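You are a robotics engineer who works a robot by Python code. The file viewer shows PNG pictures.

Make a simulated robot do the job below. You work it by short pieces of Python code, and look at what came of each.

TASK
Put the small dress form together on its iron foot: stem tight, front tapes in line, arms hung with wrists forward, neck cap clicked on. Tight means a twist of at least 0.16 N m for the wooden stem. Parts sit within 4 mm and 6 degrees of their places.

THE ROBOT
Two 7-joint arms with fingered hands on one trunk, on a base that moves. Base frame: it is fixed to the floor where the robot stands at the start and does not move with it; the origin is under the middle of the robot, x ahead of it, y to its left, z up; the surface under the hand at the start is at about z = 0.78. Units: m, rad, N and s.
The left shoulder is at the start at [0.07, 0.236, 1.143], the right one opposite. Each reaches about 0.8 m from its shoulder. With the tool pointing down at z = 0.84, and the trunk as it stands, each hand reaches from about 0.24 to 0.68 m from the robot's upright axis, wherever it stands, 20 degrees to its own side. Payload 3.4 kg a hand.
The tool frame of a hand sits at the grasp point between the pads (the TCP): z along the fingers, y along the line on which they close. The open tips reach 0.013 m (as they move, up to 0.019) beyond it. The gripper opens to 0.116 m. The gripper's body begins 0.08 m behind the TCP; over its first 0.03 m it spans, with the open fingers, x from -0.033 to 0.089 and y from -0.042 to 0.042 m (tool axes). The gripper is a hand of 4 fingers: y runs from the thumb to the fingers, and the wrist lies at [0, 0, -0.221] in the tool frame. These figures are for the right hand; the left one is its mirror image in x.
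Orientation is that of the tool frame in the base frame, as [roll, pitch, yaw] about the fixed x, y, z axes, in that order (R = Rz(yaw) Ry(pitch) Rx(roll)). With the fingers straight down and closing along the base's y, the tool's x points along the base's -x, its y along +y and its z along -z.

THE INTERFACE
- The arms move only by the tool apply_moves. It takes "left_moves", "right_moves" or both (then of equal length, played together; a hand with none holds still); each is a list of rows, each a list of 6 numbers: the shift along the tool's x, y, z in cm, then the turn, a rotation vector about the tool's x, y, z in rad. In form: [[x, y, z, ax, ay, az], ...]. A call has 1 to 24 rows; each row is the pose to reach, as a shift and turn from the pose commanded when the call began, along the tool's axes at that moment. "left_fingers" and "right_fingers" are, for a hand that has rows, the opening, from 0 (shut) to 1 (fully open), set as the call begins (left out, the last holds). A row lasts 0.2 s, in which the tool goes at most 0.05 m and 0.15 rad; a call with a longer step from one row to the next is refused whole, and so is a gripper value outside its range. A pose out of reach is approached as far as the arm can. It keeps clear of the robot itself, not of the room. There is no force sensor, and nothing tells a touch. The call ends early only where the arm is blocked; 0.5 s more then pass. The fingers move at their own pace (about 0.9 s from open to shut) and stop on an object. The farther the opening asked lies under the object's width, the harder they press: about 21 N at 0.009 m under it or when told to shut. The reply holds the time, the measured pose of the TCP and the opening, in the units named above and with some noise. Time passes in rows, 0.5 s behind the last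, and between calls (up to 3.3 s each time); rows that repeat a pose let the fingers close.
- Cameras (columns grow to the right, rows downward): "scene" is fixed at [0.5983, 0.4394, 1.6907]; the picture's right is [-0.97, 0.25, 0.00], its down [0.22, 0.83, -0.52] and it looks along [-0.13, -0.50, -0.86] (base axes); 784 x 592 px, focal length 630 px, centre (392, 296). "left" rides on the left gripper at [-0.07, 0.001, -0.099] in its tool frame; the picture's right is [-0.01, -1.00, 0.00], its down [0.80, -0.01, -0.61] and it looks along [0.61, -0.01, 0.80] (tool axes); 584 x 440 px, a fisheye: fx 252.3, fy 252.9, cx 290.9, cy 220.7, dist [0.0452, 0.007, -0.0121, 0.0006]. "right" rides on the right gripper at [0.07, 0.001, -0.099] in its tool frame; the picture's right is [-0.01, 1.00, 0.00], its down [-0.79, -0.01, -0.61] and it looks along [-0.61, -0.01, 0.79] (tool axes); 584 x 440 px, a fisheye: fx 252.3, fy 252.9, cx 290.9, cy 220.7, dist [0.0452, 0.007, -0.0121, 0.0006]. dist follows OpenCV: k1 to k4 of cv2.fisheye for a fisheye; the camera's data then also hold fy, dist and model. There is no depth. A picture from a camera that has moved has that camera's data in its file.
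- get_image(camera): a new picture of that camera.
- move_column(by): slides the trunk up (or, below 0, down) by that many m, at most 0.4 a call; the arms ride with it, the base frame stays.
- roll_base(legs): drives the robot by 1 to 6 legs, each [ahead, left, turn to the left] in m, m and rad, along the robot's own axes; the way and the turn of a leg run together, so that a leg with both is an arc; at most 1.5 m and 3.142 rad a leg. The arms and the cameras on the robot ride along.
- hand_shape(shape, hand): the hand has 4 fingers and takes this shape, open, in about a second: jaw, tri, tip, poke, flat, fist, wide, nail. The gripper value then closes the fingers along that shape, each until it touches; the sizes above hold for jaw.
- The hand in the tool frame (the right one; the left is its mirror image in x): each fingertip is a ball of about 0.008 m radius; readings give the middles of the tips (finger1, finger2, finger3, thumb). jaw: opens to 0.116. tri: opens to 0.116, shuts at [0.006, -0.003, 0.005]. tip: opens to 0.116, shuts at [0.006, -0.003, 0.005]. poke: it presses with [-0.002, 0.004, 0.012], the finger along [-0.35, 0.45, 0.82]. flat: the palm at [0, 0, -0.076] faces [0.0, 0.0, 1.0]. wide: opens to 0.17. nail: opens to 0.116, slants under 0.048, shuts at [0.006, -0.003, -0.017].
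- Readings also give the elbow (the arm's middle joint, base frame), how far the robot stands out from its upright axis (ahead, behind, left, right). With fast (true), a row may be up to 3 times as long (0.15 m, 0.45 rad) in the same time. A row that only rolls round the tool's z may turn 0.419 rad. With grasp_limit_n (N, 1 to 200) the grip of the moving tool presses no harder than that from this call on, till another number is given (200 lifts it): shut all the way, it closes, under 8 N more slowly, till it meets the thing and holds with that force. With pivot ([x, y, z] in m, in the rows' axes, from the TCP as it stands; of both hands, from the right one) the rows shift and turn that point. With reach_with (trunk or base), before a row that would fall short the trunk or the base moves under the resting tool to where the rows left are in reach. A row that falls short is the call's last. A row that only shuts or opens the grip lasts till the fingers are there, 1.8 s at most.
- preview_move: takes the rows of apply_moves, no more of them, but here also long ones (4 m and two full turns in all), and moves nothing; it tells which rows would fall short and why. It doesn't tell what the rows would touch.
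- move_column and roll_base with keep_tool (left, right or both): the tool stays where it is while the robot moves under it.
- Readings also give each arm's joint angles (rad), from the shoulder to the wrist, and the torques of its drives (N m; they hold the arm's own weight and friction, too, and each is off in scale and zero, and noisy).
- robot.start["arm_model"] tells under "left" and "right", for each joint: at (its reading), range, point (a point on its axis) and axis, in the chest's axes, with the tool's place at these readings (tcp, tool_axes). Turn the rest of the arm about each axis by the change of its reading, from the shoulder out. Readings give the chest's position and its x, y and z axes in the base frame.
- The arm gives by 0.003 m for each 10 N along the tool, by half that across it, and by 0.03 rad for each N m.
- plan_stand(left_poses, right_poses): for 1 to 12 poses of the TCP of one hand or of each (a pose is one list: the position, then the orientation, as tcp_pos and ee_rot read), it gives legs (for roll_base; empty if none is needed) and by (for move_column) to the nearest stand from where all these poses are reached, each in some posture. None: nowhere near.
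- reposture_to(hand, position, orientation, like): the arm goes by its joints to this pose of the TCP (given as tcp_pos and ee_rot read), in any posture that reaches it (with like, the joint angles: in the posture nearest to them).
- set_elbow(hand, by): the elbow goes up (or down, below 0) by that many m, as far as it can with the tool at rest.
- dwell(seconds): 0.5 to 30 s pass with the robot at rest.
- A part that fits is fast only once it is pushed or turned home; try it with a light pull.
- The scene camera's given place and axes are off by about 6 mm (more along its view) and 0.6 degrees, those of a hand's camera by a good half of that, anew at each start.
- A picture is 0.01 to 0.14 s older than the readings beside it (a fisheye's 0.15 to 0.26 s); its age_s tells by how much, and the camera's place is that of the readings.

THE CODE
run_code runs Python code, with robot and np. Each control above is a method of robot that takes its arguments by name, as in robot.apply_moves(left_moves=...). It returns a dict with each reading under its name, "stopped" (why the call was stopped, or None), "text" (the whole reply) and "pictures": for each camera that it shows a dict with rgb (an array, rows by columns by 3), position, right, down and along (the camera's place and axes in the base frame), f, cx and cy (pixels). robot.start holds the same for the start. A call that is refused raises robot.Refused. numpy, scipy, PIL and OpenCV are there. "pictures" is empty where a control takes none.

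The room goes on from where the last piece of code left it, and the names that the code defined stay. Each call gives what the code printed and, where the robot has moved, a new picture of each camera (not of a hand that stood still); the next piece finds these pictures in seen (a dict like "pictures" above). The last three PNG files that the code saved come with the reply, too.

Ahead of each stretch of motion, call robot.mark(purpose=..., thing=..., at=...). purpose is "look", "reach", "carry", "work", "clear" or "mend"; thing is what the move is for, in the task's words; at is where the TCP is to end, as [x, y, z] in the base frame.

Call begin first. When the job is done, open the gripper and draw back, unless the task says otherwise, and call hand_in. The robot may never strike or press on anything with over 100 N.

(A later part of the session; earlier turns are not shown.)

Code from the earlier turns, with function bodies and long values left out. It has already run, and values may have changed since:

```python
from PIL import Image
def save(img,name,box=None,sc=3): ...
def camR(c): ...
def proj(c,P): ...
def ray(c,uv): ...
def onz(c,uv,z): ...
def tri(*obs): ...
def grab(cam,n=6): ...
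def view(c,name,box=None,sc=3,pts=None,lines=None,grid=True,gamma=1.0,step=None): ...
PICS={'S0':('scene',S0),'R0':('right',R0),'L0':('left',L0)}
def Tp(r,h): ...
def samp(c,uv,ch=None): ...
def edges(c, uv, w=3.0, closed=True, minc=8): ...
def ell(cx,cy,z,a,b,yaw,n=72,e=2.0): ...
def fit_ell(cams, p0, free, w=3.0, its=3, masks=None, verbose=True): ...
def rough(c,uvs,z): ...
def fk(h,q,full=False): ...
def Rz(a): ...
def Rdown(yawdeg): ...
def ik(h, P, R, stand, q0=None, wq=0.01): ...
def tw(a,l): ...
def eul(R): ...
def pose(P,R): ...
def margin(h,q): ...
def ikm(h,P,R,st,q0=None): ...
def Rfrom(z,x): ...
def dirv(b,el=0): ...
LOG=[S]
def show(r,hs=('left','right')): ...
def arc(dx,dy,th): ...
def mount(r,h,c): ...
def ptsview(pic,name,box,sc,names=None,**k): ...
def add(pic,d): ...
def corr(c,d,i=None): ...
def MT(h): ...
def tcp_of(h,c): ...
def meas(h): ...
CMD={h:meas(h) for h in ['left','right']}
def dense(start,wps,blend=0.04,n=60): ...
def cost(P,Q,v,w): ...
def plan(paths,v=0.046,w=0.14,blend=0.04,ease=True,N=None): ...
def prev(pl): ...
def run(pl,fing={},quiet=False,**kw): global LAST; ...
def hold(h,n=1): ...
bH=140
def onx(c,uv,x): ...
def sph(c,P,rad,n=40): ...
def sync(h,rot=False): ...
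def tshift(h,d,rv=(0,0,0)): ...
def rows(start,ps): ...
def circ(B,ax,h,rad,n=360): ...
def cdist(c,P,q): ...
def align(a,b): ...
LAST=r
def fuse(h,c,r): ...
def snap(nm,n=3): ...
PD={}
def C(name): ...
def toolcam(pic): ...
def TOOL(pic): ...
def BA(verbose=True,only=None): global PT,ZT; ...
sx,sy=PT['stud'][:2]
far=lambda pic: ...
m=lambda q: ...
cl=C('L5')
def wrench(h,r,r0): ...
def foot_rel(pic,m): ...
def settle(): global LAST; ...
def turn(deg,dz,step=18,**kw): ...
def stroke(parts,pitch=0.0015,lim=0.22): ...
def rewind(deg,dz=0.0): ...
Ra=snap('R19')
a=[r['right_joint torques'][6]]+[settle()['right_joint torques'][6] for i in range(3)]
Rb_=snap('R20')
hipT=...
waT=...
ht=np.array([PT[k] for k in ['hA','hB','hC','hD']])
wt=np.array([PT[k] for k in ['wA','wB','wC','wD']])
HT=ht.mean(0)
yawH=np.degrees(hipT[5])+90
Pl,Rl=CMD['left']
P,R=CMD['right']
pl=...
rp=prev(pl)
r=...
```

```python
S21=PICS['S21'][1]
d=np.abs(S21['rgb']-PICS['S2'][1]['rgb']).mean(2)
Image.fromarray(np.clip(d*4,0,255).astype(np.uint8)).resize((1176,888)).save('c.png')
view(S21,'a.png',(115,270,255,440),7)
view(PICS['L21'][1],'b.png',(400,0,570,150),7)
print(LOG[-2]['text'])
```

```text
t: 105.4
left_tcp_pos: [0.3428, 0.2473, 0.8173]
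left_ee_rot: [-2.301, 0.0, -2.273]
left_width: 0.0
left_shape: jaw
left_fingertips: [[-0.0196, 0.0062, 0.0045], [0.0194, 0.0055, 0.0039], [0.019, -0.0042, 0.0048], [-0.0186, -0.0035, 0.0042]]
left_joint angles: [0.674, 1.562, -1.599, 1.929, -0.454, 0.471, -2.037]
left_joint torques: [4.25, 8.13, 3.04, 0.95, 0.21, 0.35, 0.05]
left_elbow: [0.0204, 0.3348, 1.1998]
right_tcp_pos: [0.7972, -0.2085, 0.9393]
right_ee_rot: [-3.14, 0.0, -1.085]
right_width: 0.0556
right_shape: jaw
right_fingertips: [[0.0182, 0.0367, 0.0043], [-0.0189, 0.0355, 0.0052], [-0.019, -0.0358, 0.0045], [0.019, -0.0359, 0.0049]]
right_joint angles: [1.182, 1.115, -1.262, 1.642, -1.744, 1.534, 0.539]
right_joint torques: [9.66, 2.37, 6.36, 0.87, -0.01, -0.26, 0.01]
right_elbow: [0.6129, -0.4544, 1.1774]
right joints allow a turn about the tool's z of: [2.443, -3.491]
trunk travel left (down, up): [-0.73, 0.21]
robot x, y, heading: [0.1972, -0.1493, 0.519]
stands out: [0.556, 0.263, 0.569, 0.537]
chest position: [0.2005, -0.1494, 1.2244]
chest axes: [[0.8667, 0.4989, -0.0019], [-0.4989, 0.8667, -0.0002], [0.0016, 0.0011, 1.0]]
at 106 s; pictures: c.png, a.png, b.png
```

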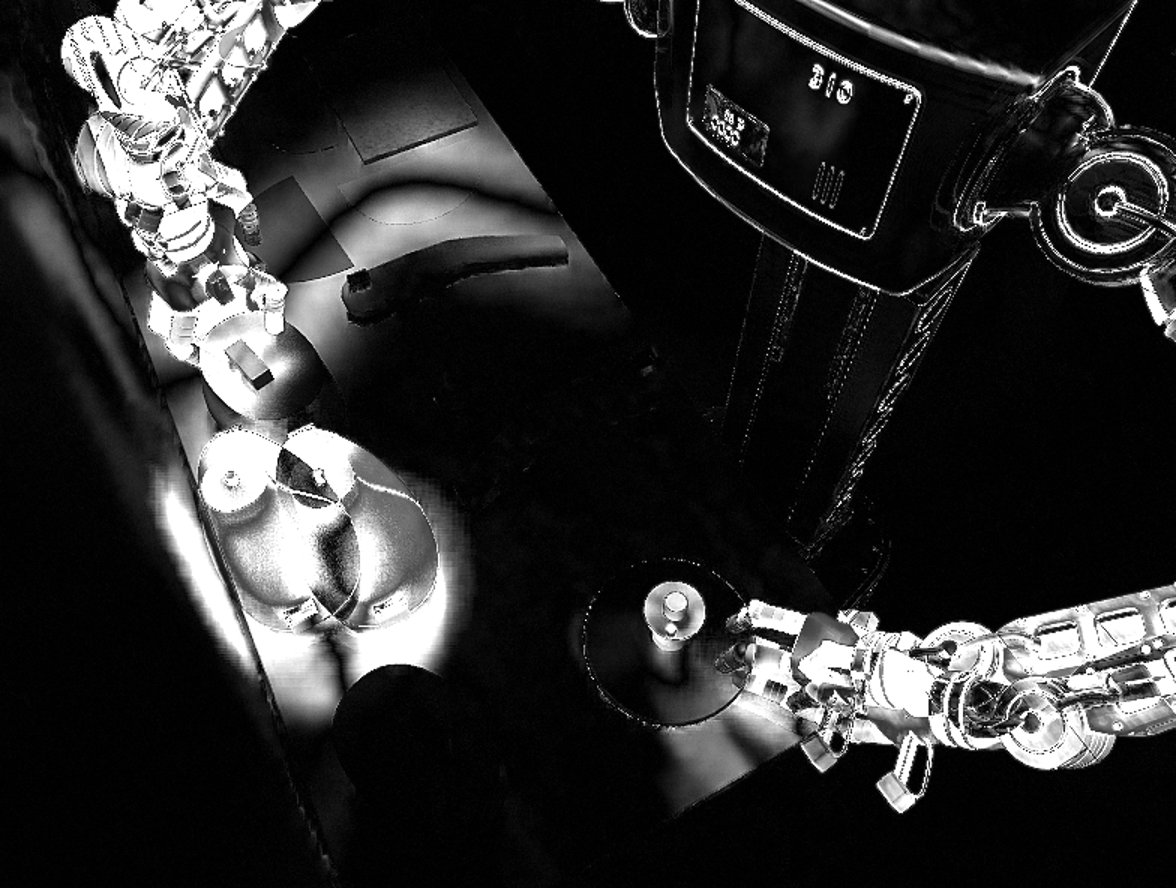

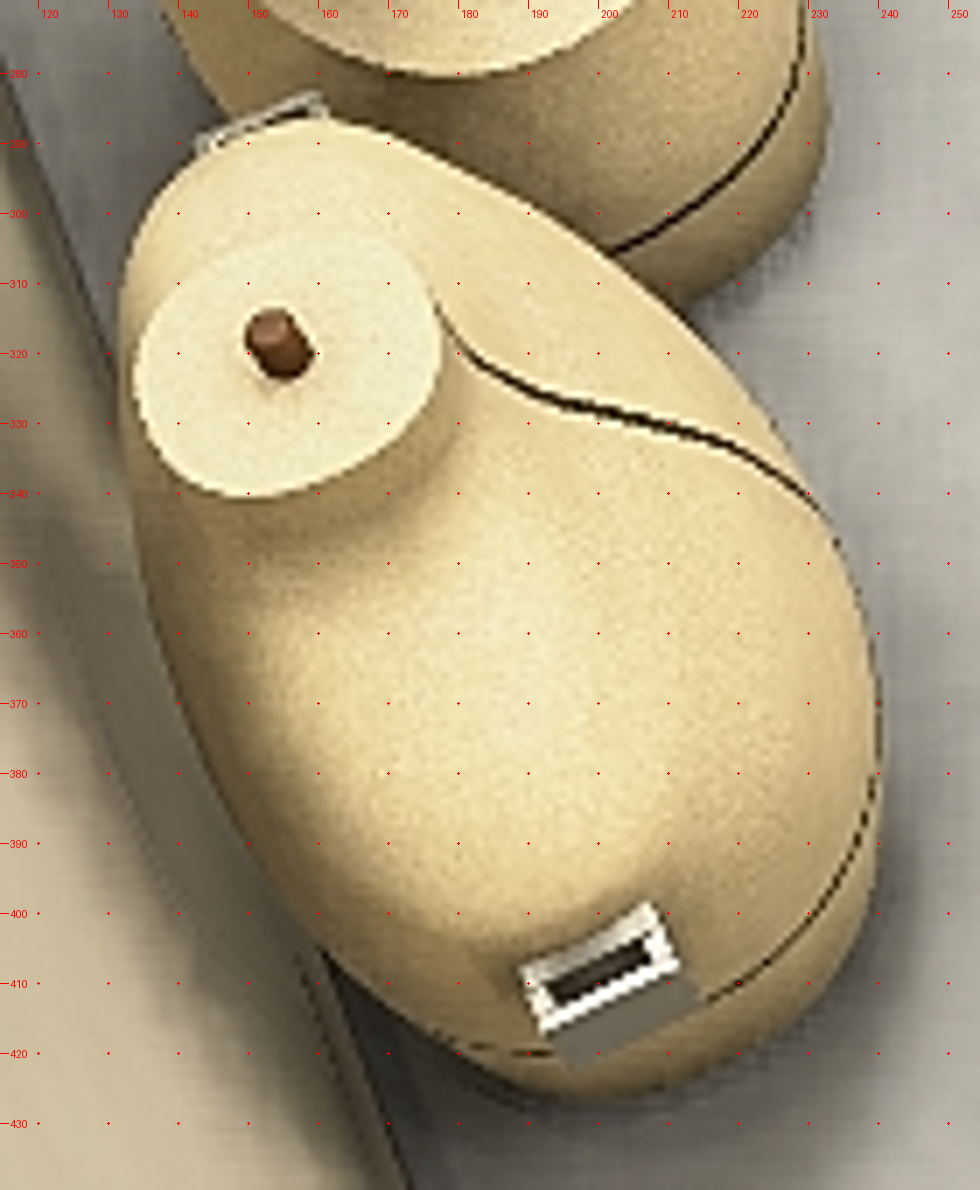

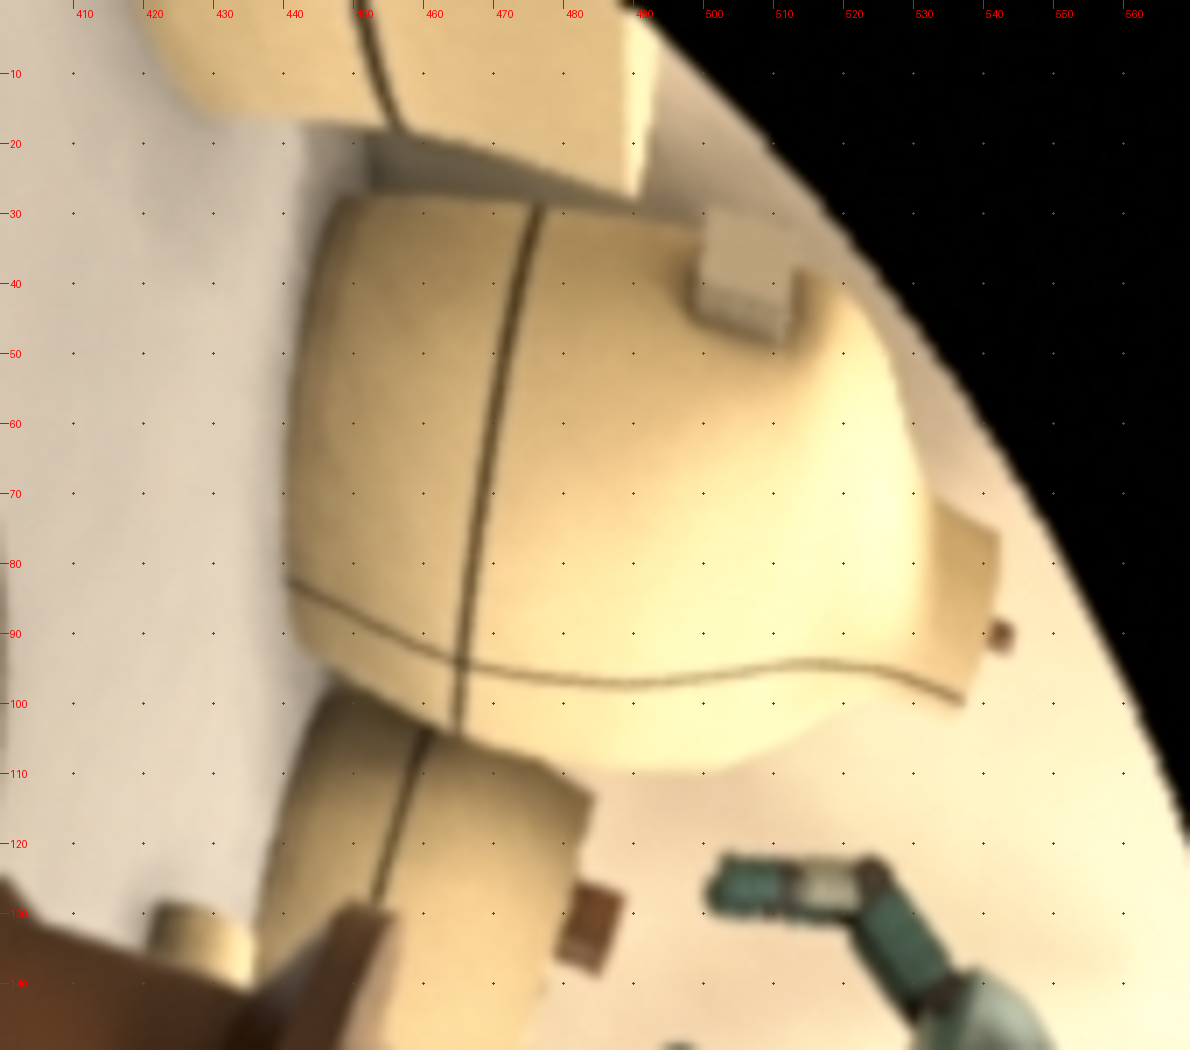

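```python
s=C('S0')
print('old',PT['neckpin'],PT['sL3'],PT['sL4'],PT['sR1'],PT['sR2'])
new={'pin':onz(s,(152.8,316.3),PT['neckpin'][2]),'sL3':onz(s,(192,417.3),0.901),'sL4':onz(s,(212,407.7),0.901),'sR1':onz(s,(159.7,282.3),0.901),'sR2':onz(s,(142,290),0.901)}
print(new)
add('R21',{'hA':(301,140.6),'hB':(264.6,140.6),'hC':(268.8,212.3),'hD':(299.9,212.2),'hookB':(473,87.5)})
add('L21',{'peg':(469.2,170.5),'hA':(485,139)}); 
view(S21,'a.png',(420,375,480,440),14,gamma=0.7)
view(PICS['R21'][1],'b.png',(420,45,520,125),10)
BA(only=['stud','hA','hB','hC','hD'])
tc=toolcam('R21'); 
hf=fit_ell([tc],[0,0.011,0.061,hipT[3],hipT[4],np.pi/2,2.3],[0,1,2,5],w=5,masks=[lambda q:(q[:,1]<155)|(q[:,1]>240)])
pT,RT=TOOL('R21'); ht=np.array([PT[k] for k in ['hA','hB','hC','hD']]); HT=ht.mean(0); print('tenon in tool',RT.T@(HT-pT))
```

```text
old [0.7249 0.0011 0.9846] [0.7063 0.1117 0.8991] [0.6804 0.1045 0.8999] [ 0.739  -0.1097  0.8977] [ 0.7652 -0.1022  0.8987]
{'pin': array([ 0.7979, -0.0161,  0.9846]), 'sL3': array([0.7835, 0.0963, 0.901 ]), 'sL4': array([0.7567, 0.09  , 0.901 ]), 'sR1': array([ 0.8074, -0.1252,  0.901 ]), 'sR2': array([ 0.8335, -0.1187,  0.901 ])}
scene [-0.0017 -0.0006  0.0027 -0.0095 -0.0002  0.013 ] [-0.0001  0.0135 -0.0824  0.    ]
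left [-0.0007  0.0002 -0.0018 -0.0016  0.0001 -0.0005] [ 0.0003  0.0478 -0.199   0.0005]
right [ 0.0031 -0.0003 -0.0029 -0.0022  0.0035  0.0035] [-0.     -0.0248 -0.2412 -0.0001]
ZT 0.7784119066460197 0.0014414226067072091 sd right [0.0007 0.0008 0.0011 0.0019 0.0019 0.0014] sd left [0.001  0.001  0.0014 0.002  0.0021 0.0019]
stud [0.4477 0.1582 0.8127] [0.0007 0.0007 0.0011]
hA [ 0.7981 -0.2328  0.8975] [0.0006 0.0006 0.0011]
hB [ 0.817  -0.2231  0.8975] [0.0006 0.0006 0.0011]
hC [ 0.7928 -0.177   0.8976] [0.0006 0.0006 0.0012]
hD [ 0.7741 -0.1869  0.898 ] [0.0006 0.0006 0.0012]
PD {'R0': [-0.1, 0.2, -0.3], 'L0': [0.6, -0.5, 0.1], 'R1': [1.1, -0.6, -0.2], 'L1': [-0.4, 0.1, -1.2], 'L2': [-0.3, 0.0, 0.2], 'R5': [0.8, 0.4, 0.1], 'L5': [0.2, 0.2, 0.2], 'R8': [-0.7, -0.1, 0.1], 'R2': [-0.3, -0.7, 0.9], 'R21': [0.2, -0.4, -0.6], 'L21': [-0.2, 0.1, 0.2], 'R3': [-0.4, 1.4, -0.1]}
big res [('hookB', 'S0', array([-0.2,  0.9]))]
fit [-0.0037  0.01    0.0605  0.054   0.0769  1.5749  2.3   ] yaw deg 90.2 med res 0.09 [56]
tenon in tool [-0.0041 -0.0011  0.0419]
at 106 s; pictures: a.png, b.png
```

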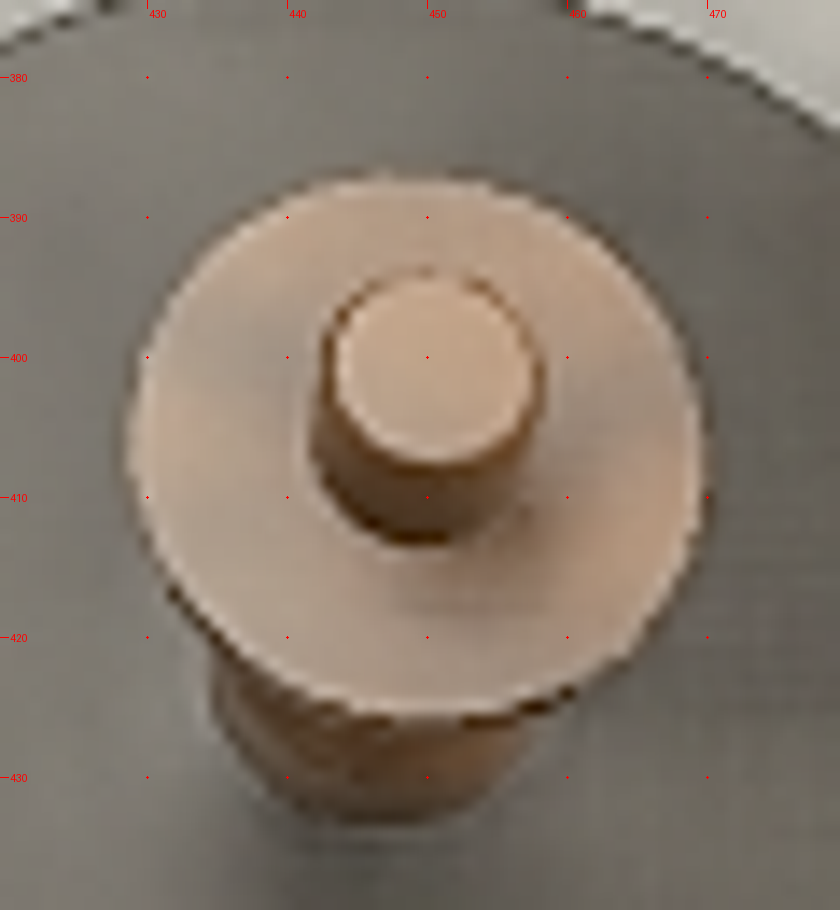

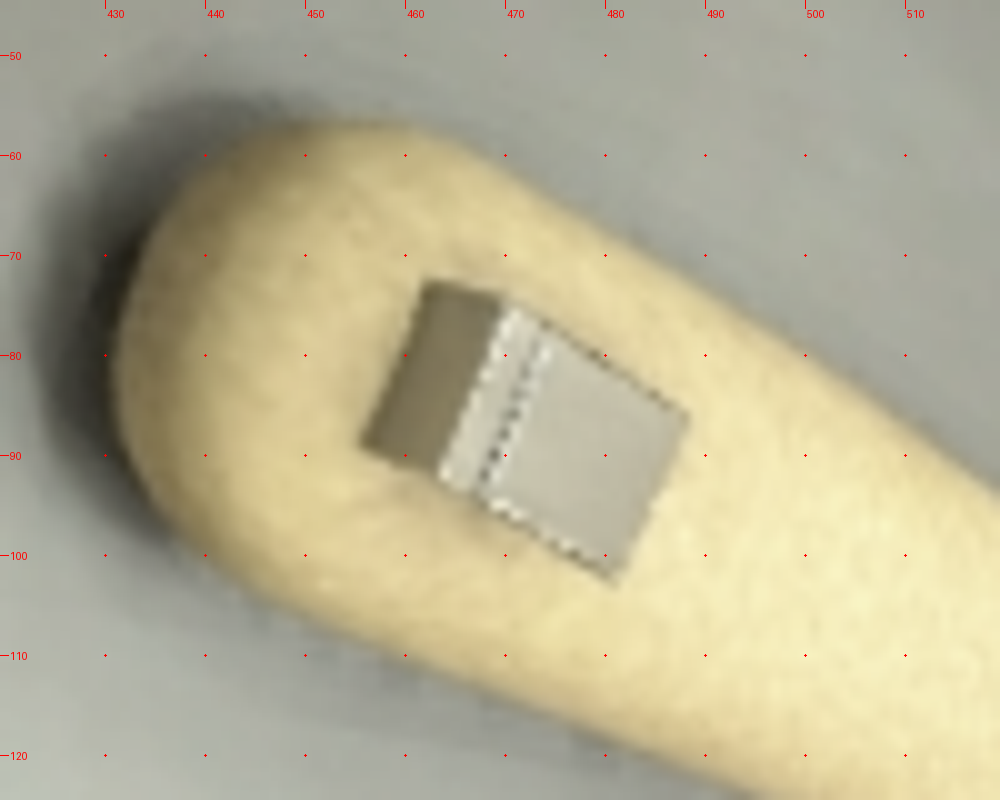

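```python
add('S21',{'peg':(450.3,400.7)}); add('R21',{'hookB':(475.4,88.8)})
tgt=tshift('right',[-0.004,-0.001,0.046])
r=run(plan({'right':[tshift('right',[-0.003,-0.001,0.02]),tgt]},v=0.016,blend=0.005),{'right':0.3},quiet=True)
r=run(hold('right',5),{'right':0.0}); print(r['right_fingertips']); settle()
snap('R22'); tc=toolcam('R22')
mh=lambda q:(q[:,1]<150)|((q[:,1]>262)&(q[:,0]>215)&(q[:,0]<360)&(q[:,1]<340))
hf=fit_ell([tc],[0,0.011,0.014,hipT[3],hipT[4],np.pi/2,2.3],[0,1,2,5],w=7,masks=[mh])
view(PICS['R22'][1],'a.png',(130,20,450,350),3,lines=[proj(tc,ell(*hf[:6],e=2.3))])
```

```text
t 108.6 stopped None base [0.1972, -0.1493, 0.519] chest [0.2008, -0.1495, 1.2244]
right p [ 0.7946 -0.2044  0.8933] rot [ 3.141  0.002 -1.084] w 0.0182 
   q [ 1.107  1.077 -1.297  1.597 -1.791  1.438  0.539] 
   tau [10.17  2.88  7.13  0.98  0.08 -0.18 -0.09] elbow [0.6119, -0.4472, 1.161]
    right meas [ 0.794  -0.2053  0.8943] err mm [-0.98 -3.8   0.31] rot err [ 0.0006 -0.0005  0.003 ]
[[0.0182, 0.0163, 0.0033], [-0.0191, 0.016, 0.0058], [-0.019, -0.0155, 0.0037], [0.0187, -0.0153, 0.0042]]
fit [0.0008 0.0115 0.0144 0.054  0.0769 1.5827 2.3   ] yaw deg 90.7 med res 0.14 [53]
at 109 s; pictures: scene, right, a.png
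```

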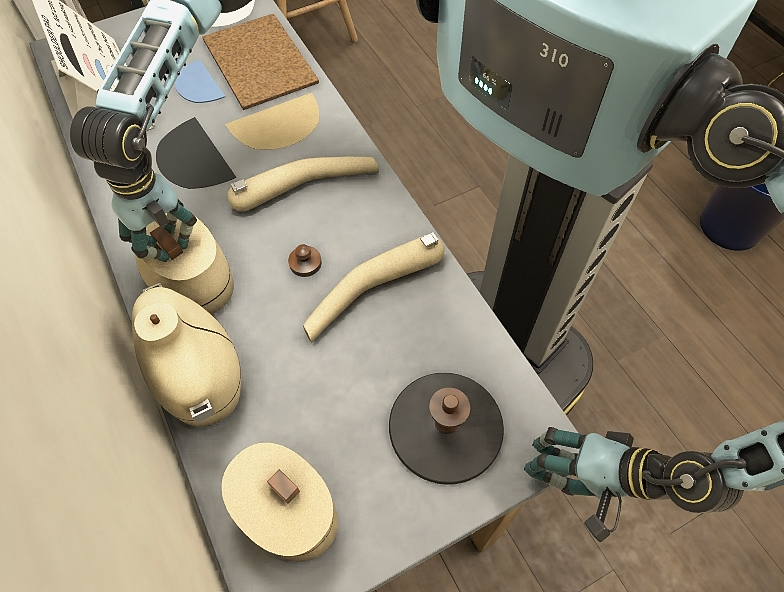

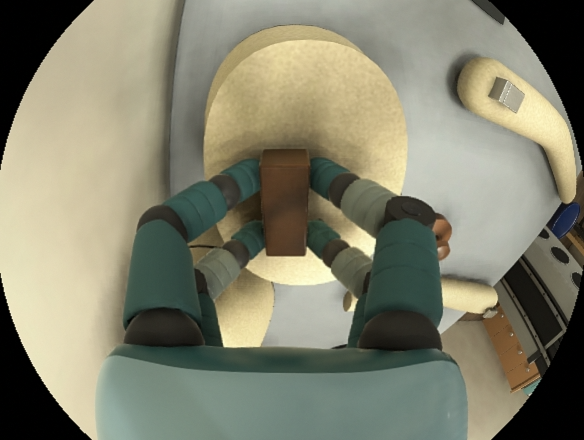

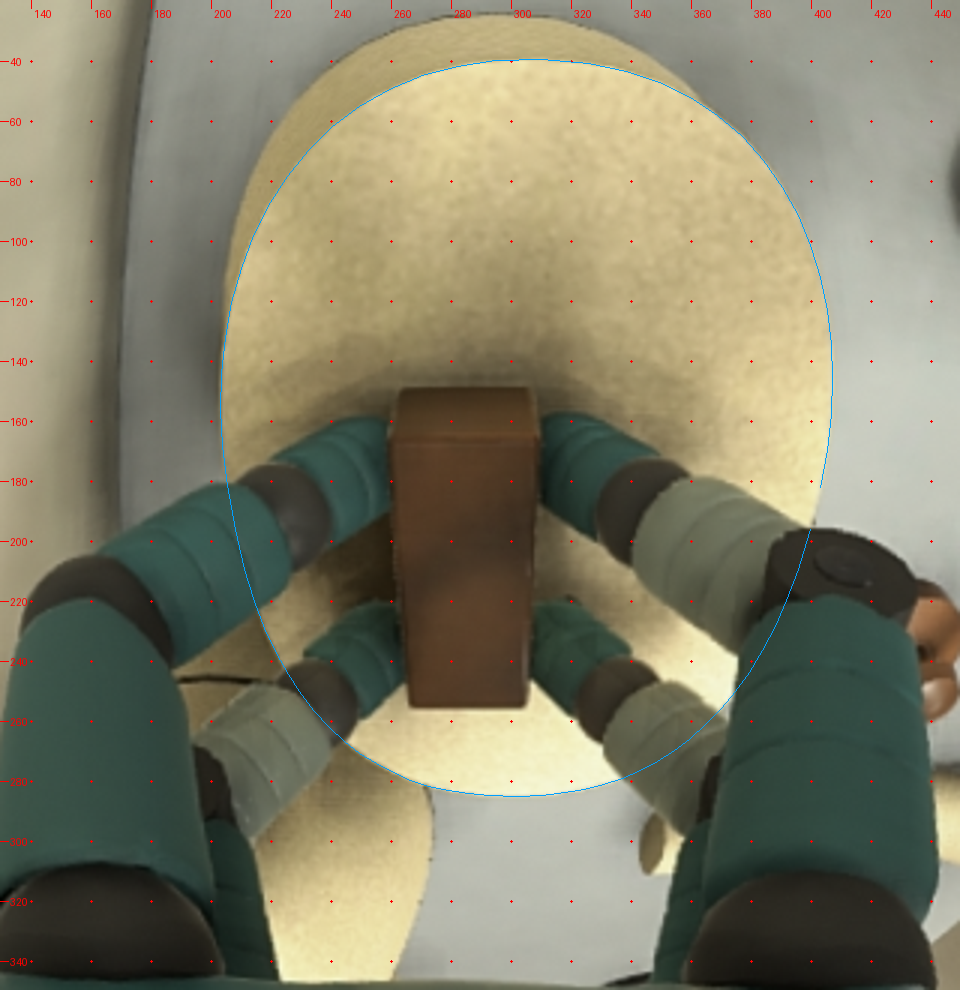

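```python
BA(only=['peg','stud'])
PEG=PT['peg']; F=230.; RF=Rdown(F-90)
hole_t=np.array([hf[0],hf[1]+0.001,0.1145])
P,R=CMD['right']; Pt=np.r_[(PEG-RF@hole_t)[:2],1.055]-np.array([0.001,-0.0015,0])
pl=plan({'right':[(P+[-0.004,-0.008,0.035],R),(np.array([0.72,-0.25,1.0]),Rdown(122)),(np.array([0.54,-0.07,1.055]),Rdown(134)),(Pt,RF)]},v=0.036,blend=0.06)
rp=prev(pl)
if 'every row is in reach' in rp['text']:
    robot.mark(purpose='carry',thing='hip piece',at=[float(Pt[0]),float(Pt[1]),0.978])
    r=run(pl); print(r['right_fingertips']); settle(); snap('R23'); snap('L23',5); snap('S23')
    tc=toolcam('R23'); hf2=fit_ell([tc],hf,[0,1,2,5],w=7,masks=[mh])
    view(PICS['R23'][1],'a.png',(130,20,450,350),3,lines=[proj(tc,ell(*hf2[:6],e=2.3))])
    view(PICS['L23'][1],'b.png',(400,60,584,330),5,gamma=0.8)
```

```text
scene [-0.0017  0.0003  0.0027 -0.0086 -0.0004  0.0137] [-0.0001  0.0022 -0.0836 -0.    ]
left [-0.0008  0.0002 -0.0018 -0.0013  0.0003 -0.    ] [ 0.0002  0.0452 -0.1919  0.0006]
right [ 0.0032 -0.0003 -0.0028 -0.0026  0.0027  0.0032] [-0.0001  0.0128 -0.1962 -0.0001]
ZT 0.7789259675998691 0.0014227656353082022 sd right [0.0007 0.0008 0.0011 0.0019 0.0019 0.0014] sd left [0.001  0.001  0.0014 0.002  0.0021 0.0019]
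stud [0.4478 0.1581 0.8126] [0.0007 0.0007 0.0011]
peg [0.4483 0.1583 0.8834] [0.0008 0.0009 0.0013]
PD {'R0': [-0.0, 0.3, -0.4], 'L0': [0.6, -0.5, 0.1], 'R1': [1.1, -0.6, -0.3], 'L1': [-0.4, 0.0, -1.2], 'L2': [-0.3, -0.0, 0.2], 'R5': [0.7, 0.4, 0.1], 'L5': [0.2, 0.1, 0.3], 'R8': [-0.8, -0.0, 0.1], 'R2': [-0.3, -0.6, 0.6], 'R21': [0.2, -0.6, -0.2], 'L21': [-0.2, 0.4, 0.3], 'R3': [-0.5, 1.5, -0.1]}
big res []
20 rows; every row is in reach
right fingertips at the last pose, as now bent (base frame): [[0.46, 0.144, 1.052], [0.431, 0.168, 1.051], [0.452, 0.193, 1.052], [0.481, 0.168, 1.052]]
t 114.4 stopped None base [0.1972, -0.1493, 0.519] chest [0.201, -0.147, 1.223]
right p [0.4558 0.1671 1.0558] rot [-3.141 -0.006 -0.702] w 0.0184 
   q [ 1.618 -0.206 -1.442  1.299 -1.562  1.7    1.162] 
   tau [11.94  1.08  6.96  0.75  0.1  -0.12  0.  ] elbow [0.561, -0.1185, 1.2379]
    right meas [0.4564 0.1684 1.0544] err mm [ 1.69 -1.4  -0.64] rot err [-0.0009 -0.0035 -0.0038]
[[0.0182, 0.0163, 0.0033], [-0.019, 0.015, 0.0055], [-0.019, -0.0155, 0.0037], [0.0187, -0.0153, 0.0042]]
fit [0.0006 0.0107 0.0146 0.054  0.0769 1.594  2.3   ] yaw deg 91.3 med res 0.1 [42]
at 115 s; pictures: scene, right, a.png, b.png
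```

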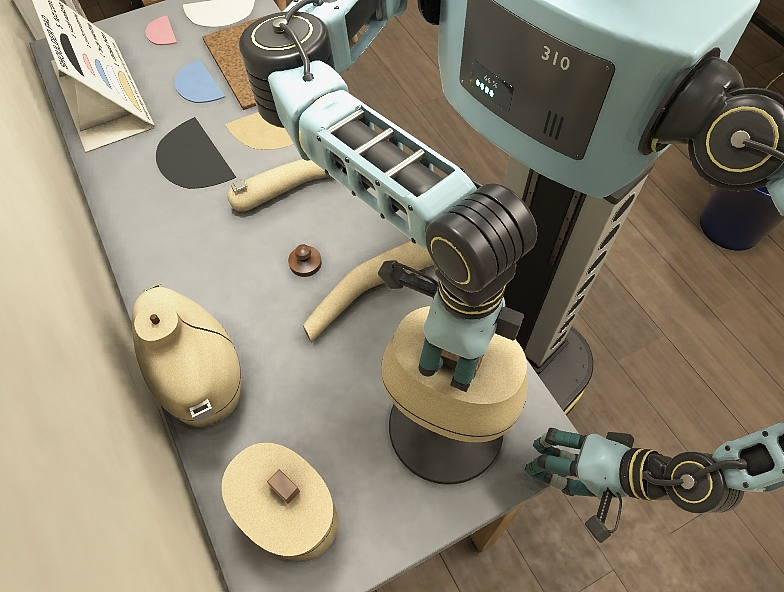

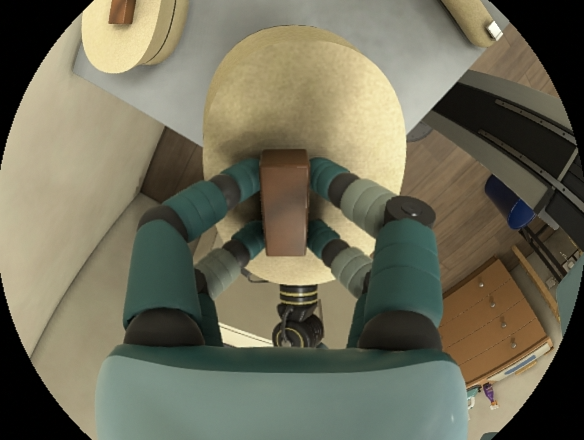

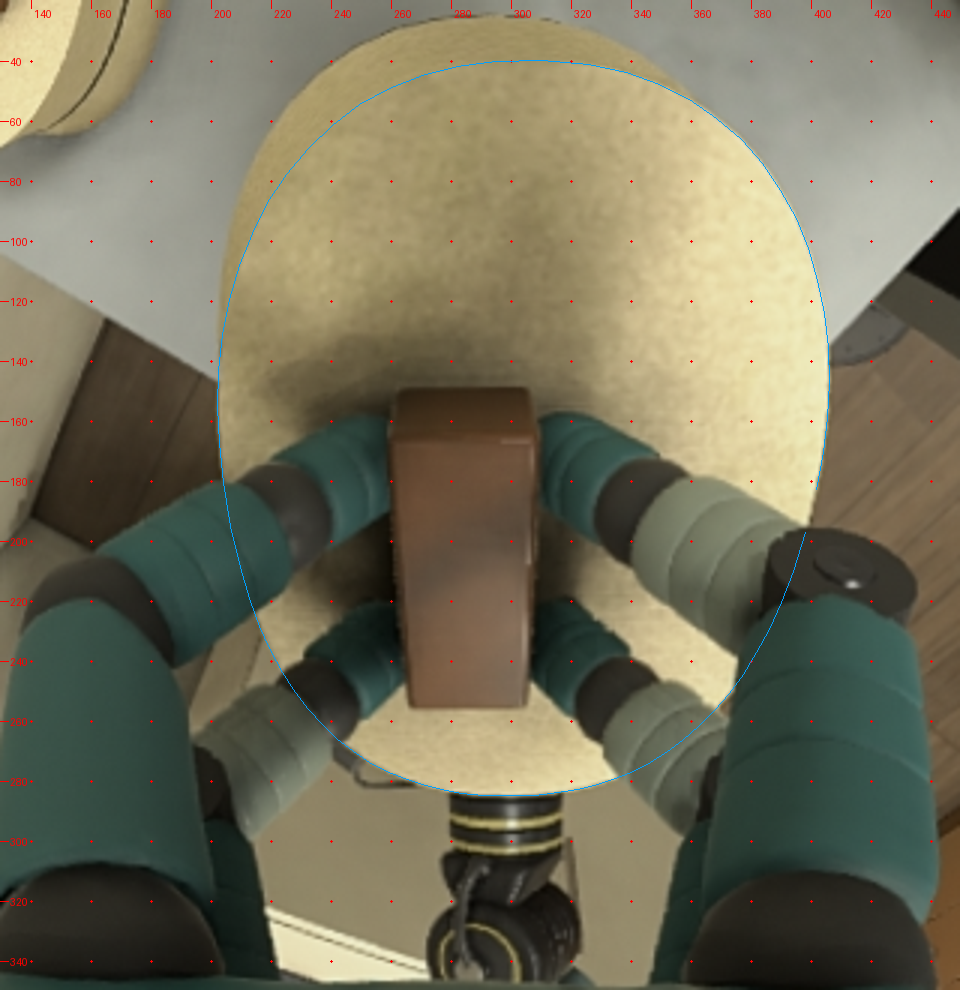

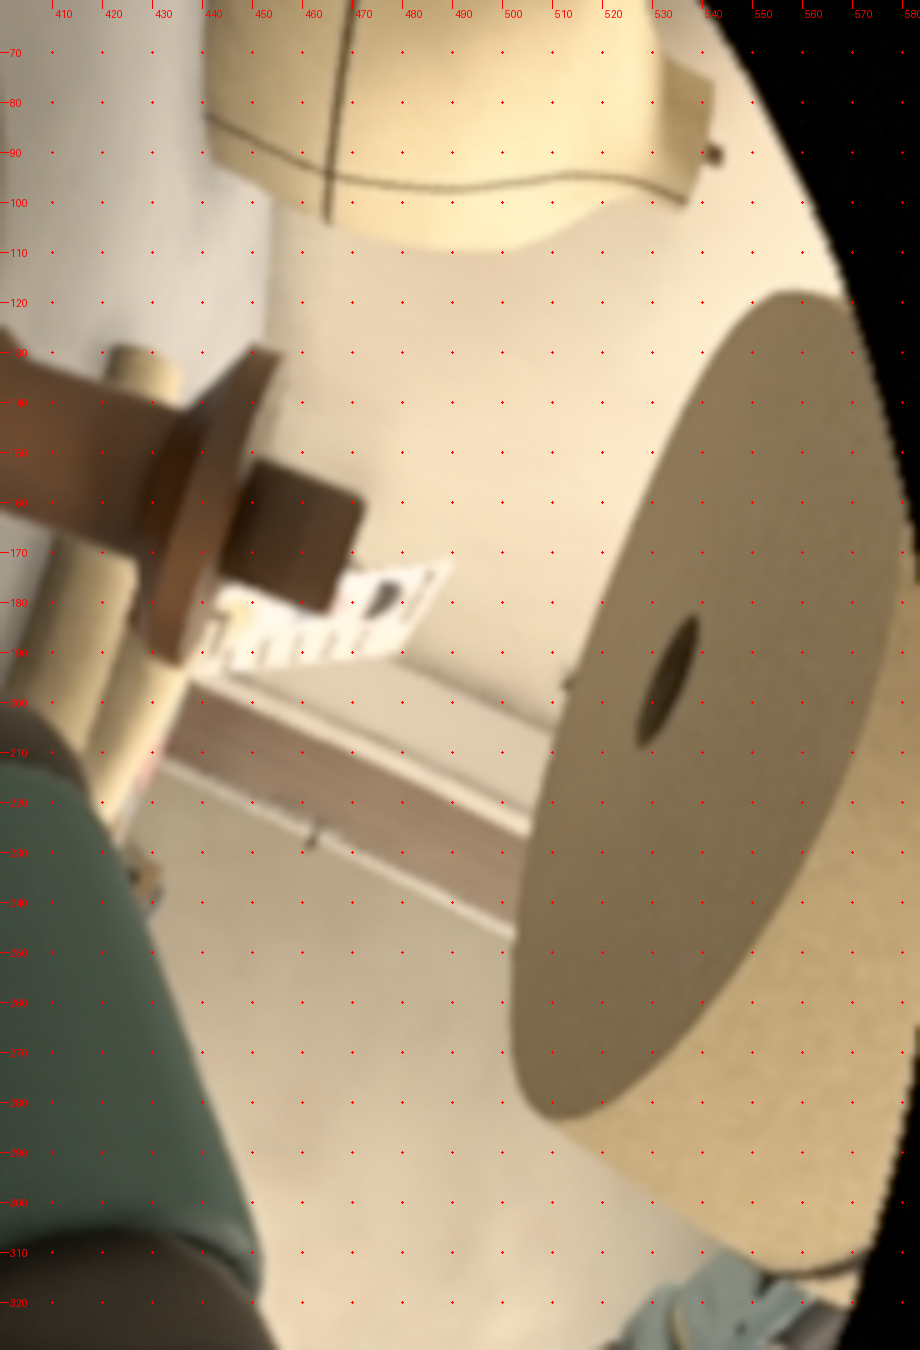

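```python
PD['L23']=PD['L21']; PICS['L23']=('left',{**PICS['L21'][1],'rgb':PICS['L23'][1]['rgb']})
cL=C('L23'); cS=C('S23'); cR=C('R23'); pT,RT=TOOL('R23')
print('tool',pT,'hole by hand',pT+RT@np.array([hf2[0],hf2[1]+0.001,0.1145]))
yaw0=np.radians(F)
mb=lambda q:(q[:,0]<574)&~((q[:,1]<130)&(q[:,0]>562))
bot=fit_ell([cL],[0.448,0.158,0.941,0.06,0.085,yaw0,2.3],[0,1,3,4,5],w=10,its=4,masks=[mb])
hl=onz(cL,(533,195.8),bot[2]); print('hole',hl,'in bottom frame',Rz(-bot[5])[:2,:2]@(hl[:2]-bot[:2]))
hr=fit_ell([cL],[hl[0],hl[1],bot[2],0.011,0.011,0,2],[0,1,3],w=3)
ms=lambda q:~((q[:,0]>420)&(q[:,0]<515)&(q[:,1]<360))&~((q[:,0]>415)&(q[:,0]<480)&(q[:,1]<392))
top=fit_ell([cS],[0.448,0.158,pT[2]-0.0146,hipT[3],hipT[4],yaw0,2.3],[0,1,2,5],w=5,masks=[ms])
o,d=ray(cL,(533,195.8)); n=np.array([-d[1],d[0]]); n/=np.linalg.norm(n); print('lateral dir',n,'hole-peg lateral',(o[:2]-PEG[:2])@n)
view(PICS['L23'][1],'b.png',(480,100,584,300),5,gamma=0.8,lines=[proj(cL,ell(*bot[:6],e=2.3)),proj(cL,ell(*hr[:6]))])
view(PICS['S23'][1],'a.png',(370,290,540,460),6,lines=[proj(cS,ell(*top[:6],e=2.3))])
```

```text
tool [0.4562 0.1678 1.0552] hole by hand [0.4496 0.1582 0.9407]
fit [0.453  0.1604 0.941  0.0617 0.0847 3.9371 2.3   ] yaw deg 225.6 med res 0.14 [72]
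hole [0.4521 0.1572 0.941 ] in bottom frame [0.0029 0.0016]
fit [0.4519 0.1573 0.941  0.0111 0.0111 0.     2.    ] yaw deg 0.0 med res 0.18 [90]
fit [0.4502 0.1598 1.0401 0.054  0.0769 3.9968 2.3   ] yaw deg 229.0 med res 0.1 [58]
lateral dir [0.8458 0.5335] hole-peg lateral 0.0026571420316388377
at 115 s; pictures: b.png, a.png
```

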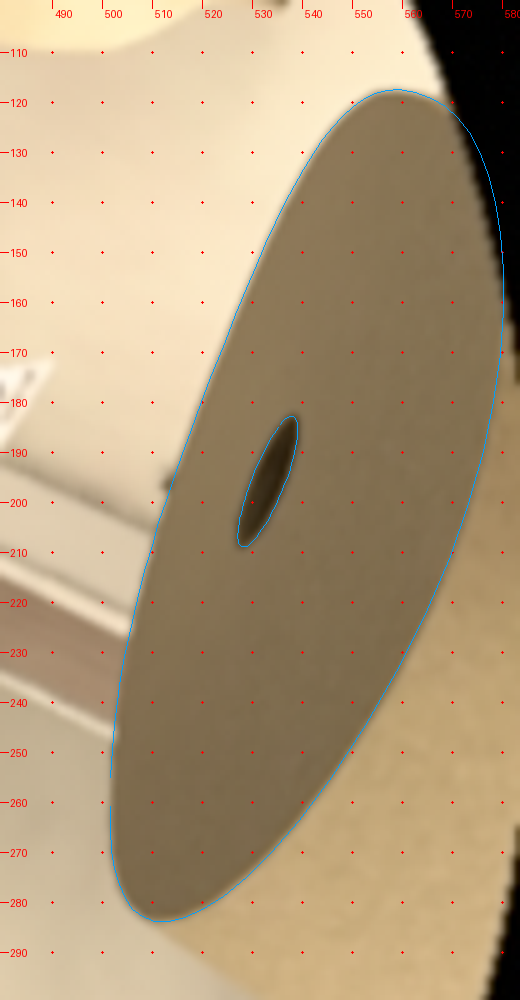

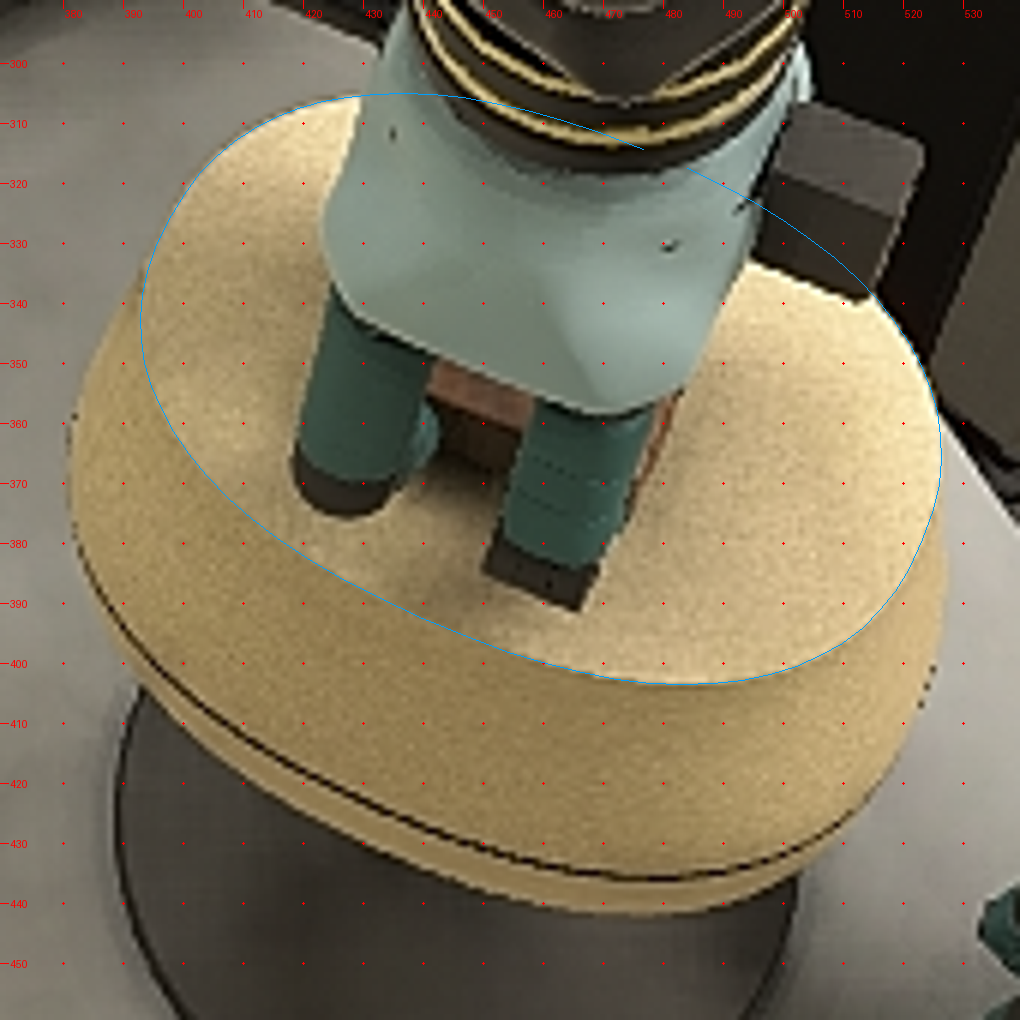

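```python
P,R=CMD['right']
r=run(plan({'right':[(P+[-0.00225,-0.0014,-0.052],R)]},v=0.018),quiet=True); r2=settle(); show(r2,['right'])
snap('R24');snap('S24');snap('L24',4)
PD['L24']=PD['L21']; PICS['L24']=('left',{**PICS['L21'][1],'rgb':PICS['L24'][1]['rgb']})
top2=fit_ell([C('S24')],top+[-0.00225,-0.0014,-0.052,0,0,0,0],[0,1,2,5],w=4,masks=[lambda q:~((q[:,0]>418)&(q[:,0]<515)&(q[:,1]<375))&~((q[:,0]>415)&(q[:,0]<480)&(q[:,1]<404))])
print('top moved',(top2-top)[:3],'tool moved',TOOL('R24')[0]-pT)
b2=bot.copy(); b2[:3]+=(top2-top)[:3]
view(PICS['L24'][1],'b.png',(420,70,584,290),5,gamma=0.8,lines=[proj(cL,ell(*b2[:6],e=2.3)),proj(cL,ell(*PEG,0.0093,0.0093,0))])
```

```text
t 116.5 stopped None base [0.1972, -0.1493, 0.519] chest [0.201, -0.1469, 1.223]
right p [0.4553 0.1667 1.0047] rot [-3.141 -0.006 -0.702] w 0.0184 
   q [ 1.538 -0.197 -1.527  1.318 -1.618  1.614  1.169] 
   tau [11.63  0.01  7.14  0.72  0.09 -0.17 -0.05] elbow [0.5656, -0.1172, 1.2142]
fit [0.4489 0.1599 0.9887 0.054  0.0769 3.9958 2.3   ] yaw deg 228.9 med res 0.12 [55]
top moved [-0.0013  0.0001 -0.0514] tool moved [-0.0016 -0.0001 -0.0511]
at 117 s; pictures: scene, right, b.png
```

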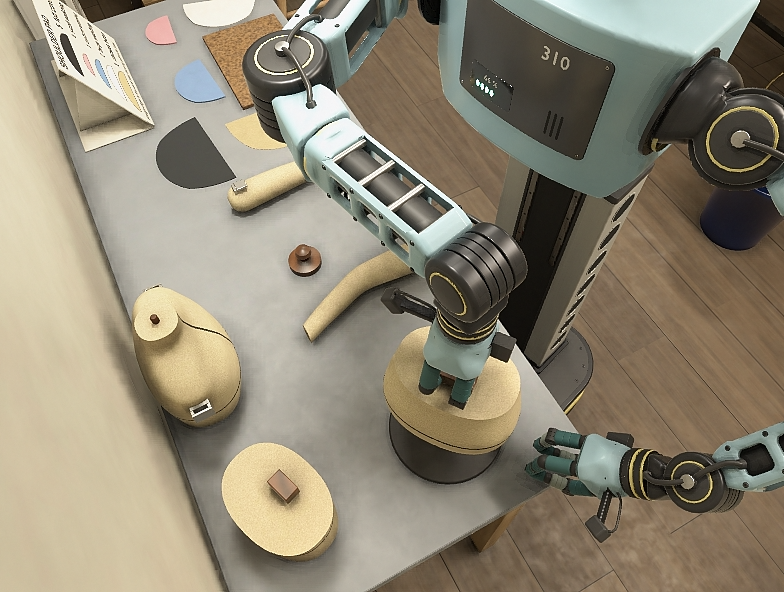

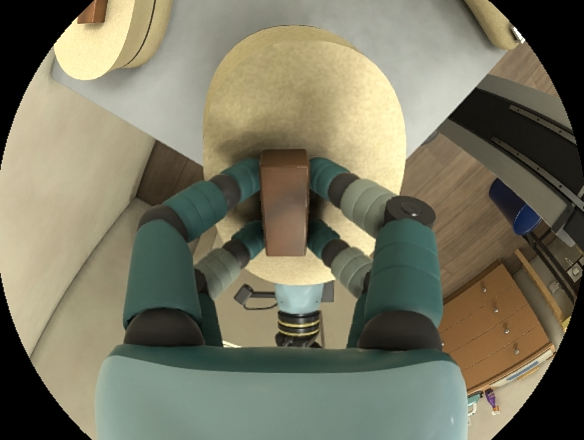

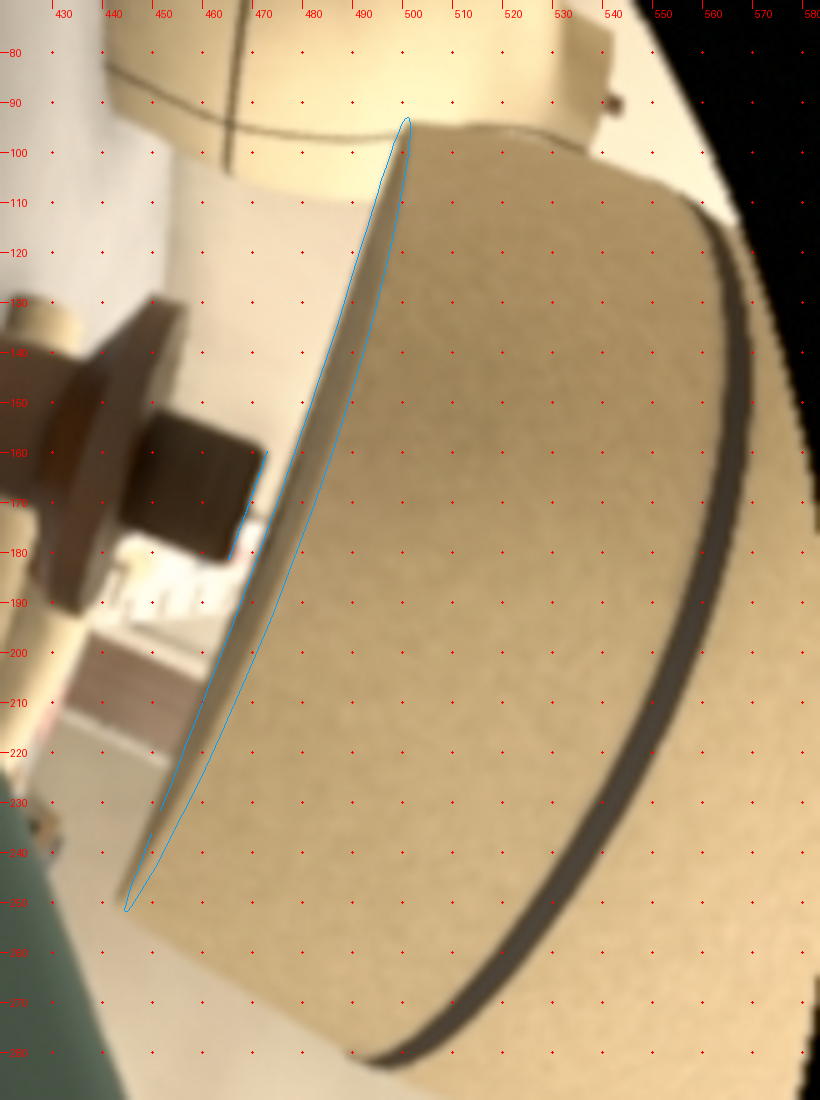

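```python
P,R=CMD['right']; P=P+[-0.0008,-0.0012,0]
r=run({'right':[(P+[0,0,-z],R) for z in (0.001,0.004,0.008,0.011)]},quiet=True); w=wrench('right',r,r2); print(r['right_tcp_pos'],CMD['right'][0],w)
if w[2]<6:
    r=run({'right':[(P+[0,0,-z],R) for z in (0.016,0.021,0.025,0.0275,0.0285)]},quiet=True); r=settle(); print(r['right_tcp_pos'],CMD['right'][0],wrench('right',r,r2))
snap('L25',3); view(PICS['L25'][1],'b.png',(380,50,584,290),4,gamma=0.8)
```

```text
[0.4537, 0.1657, 0.994] [0.4516 0.1672 0.992 ] [-0.1247  0.2236  1.732  -0.1165 -0.0433 -0.0211]
[0.4539, 0.1659, 0.9788] [0.4516 0.1672 0.9745] [ 2.625  -0.9195  8.1962  0.1748  0.1419  0.0013]
at 119 s; pictures: scene, right, b.png
```

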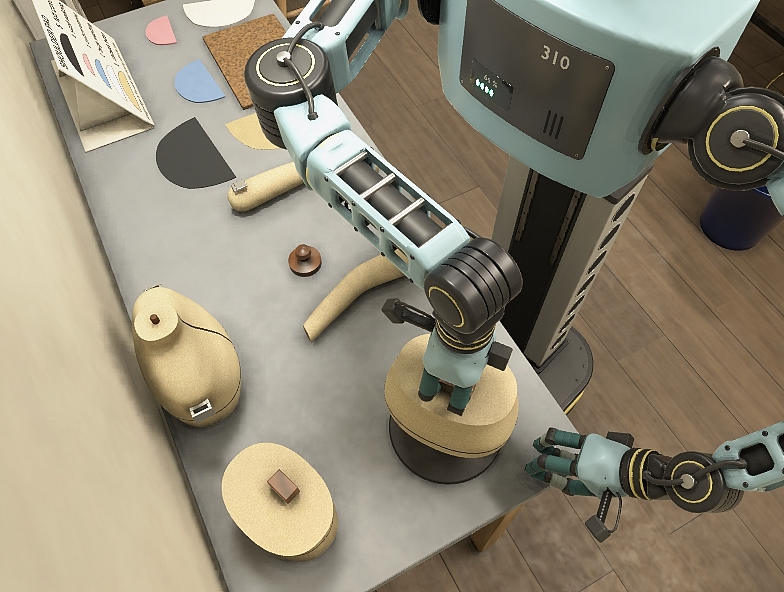

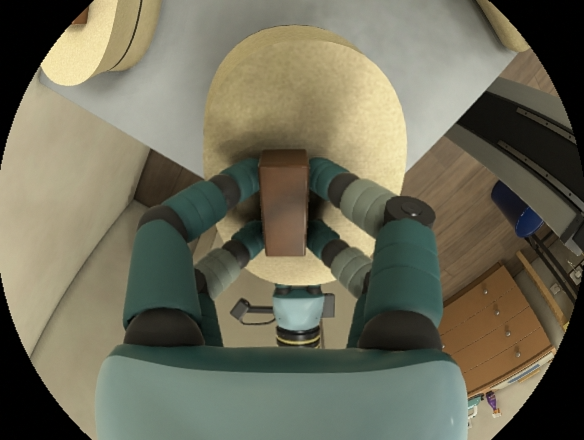

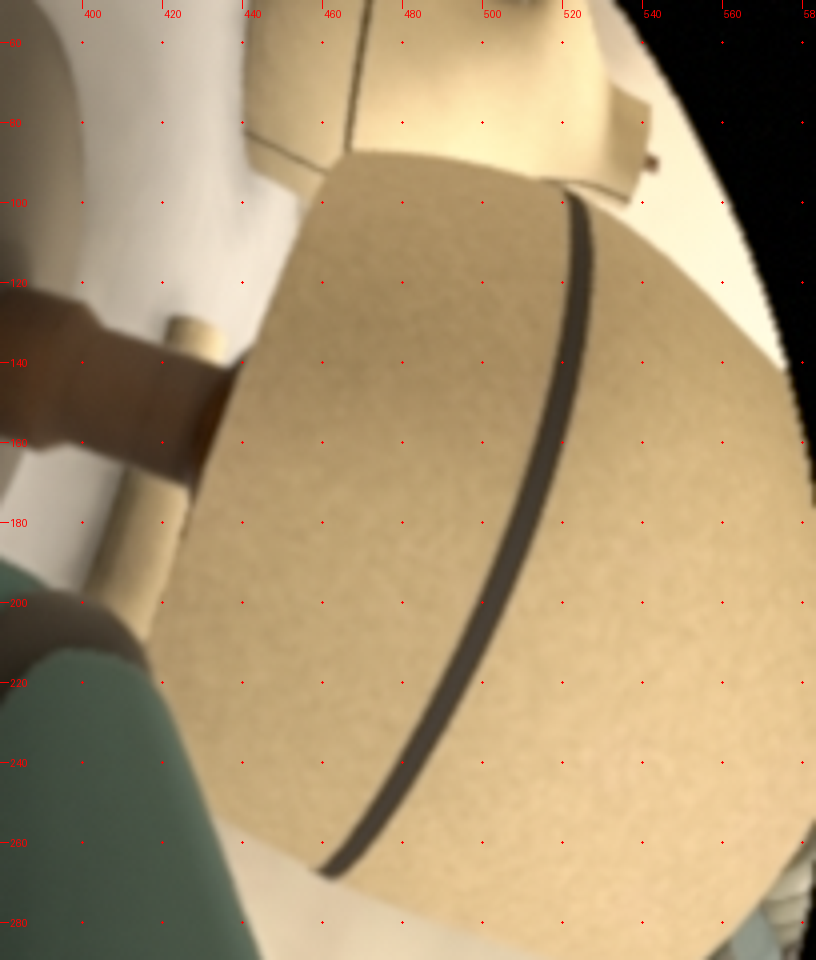

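```python
def local(P,T): return Rz(-T[5])[:2,:2]@(np.array(P)[:2]-T[:2])
waT=fit_ell([C('S0'),C('R0'),C('L1'),C('R8')],waT,range(7),w=4,masks=[None,None,lambda q:q[:,1]>3,lambda q:q[:,0]>465])
b=[waT[0]-0.0033*np.cos(waT[5]),waT[1]-0.0033*np.sin(waT[5]),ZT,hipT[3],hipT[4],waT[5],2.3]
def facing(pic,cen,lim=0.2):
    def f(q):
        c=C(pic); v=c['position'][:2]-cen; v/=np.linalg.norm(v); out=[]
        for u in q:
            d=onz(c,u,ZT)[:2]-cen; out.append(d@v/np.linalg.norm(d)>lim)
        return np.array(out)
    return f
cen=waT[:2]
wb=fit_ell([C('S0'),C('R0'),C('R8'),C('R24'),C('L1')],b,[0,1],w=3,masks=[lambda q:(q[:,0]>300)&(q[:,1]>510),lambda q:(q[:,0]>472)&(q[:,1]<225),lambda q:(q[:,0]>474)&(q[:,1]<222),lambda q:(q[:,0]>150)&(q[:,1]>3)&(q[:,1]<45),lambda q:(q[:,0]<334)&(q[:,1]>15)])
print('bottom centre against top',local(wb,waT))
view(PICS['S0'][1],'a.png',(210,430,350,570),6,lines=[proj(C('S0'),ell(*b[:6],e=2.3))])
view(PICS['R8'][1],'b.png',(440,190,560,345),6,lines=[proj(C('R8'),ell(*b[:6],e=2.3)),proj(C('R8'),ell(*waT[:6],e=2.3))])
view(PICS['R24'][1],'c.png',(40,0,190,100),7,lines=[proj(C('R24'),ell(*b[:6],e=2.3)),proj(C('R24'),ell(*waT[:6],e=2.3))])
```

```text
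fit [0.6988 0.2153 0.8642 0.0571 0.0789 0.5678 2.3045] yaw deg 32.5 med res 0.11 [90, 79, 67, 61]
fit [0.6961 0.2135 0.7789 0.054  0.0769 0.5678 2.3   ] yaw deg 32.5 med res 0.24 [22, 33, 18, 8, 13]
bottom centre against top [-0.0032 -0.    ]
at 119 s; pictures: a.png, b.png, c.png
```

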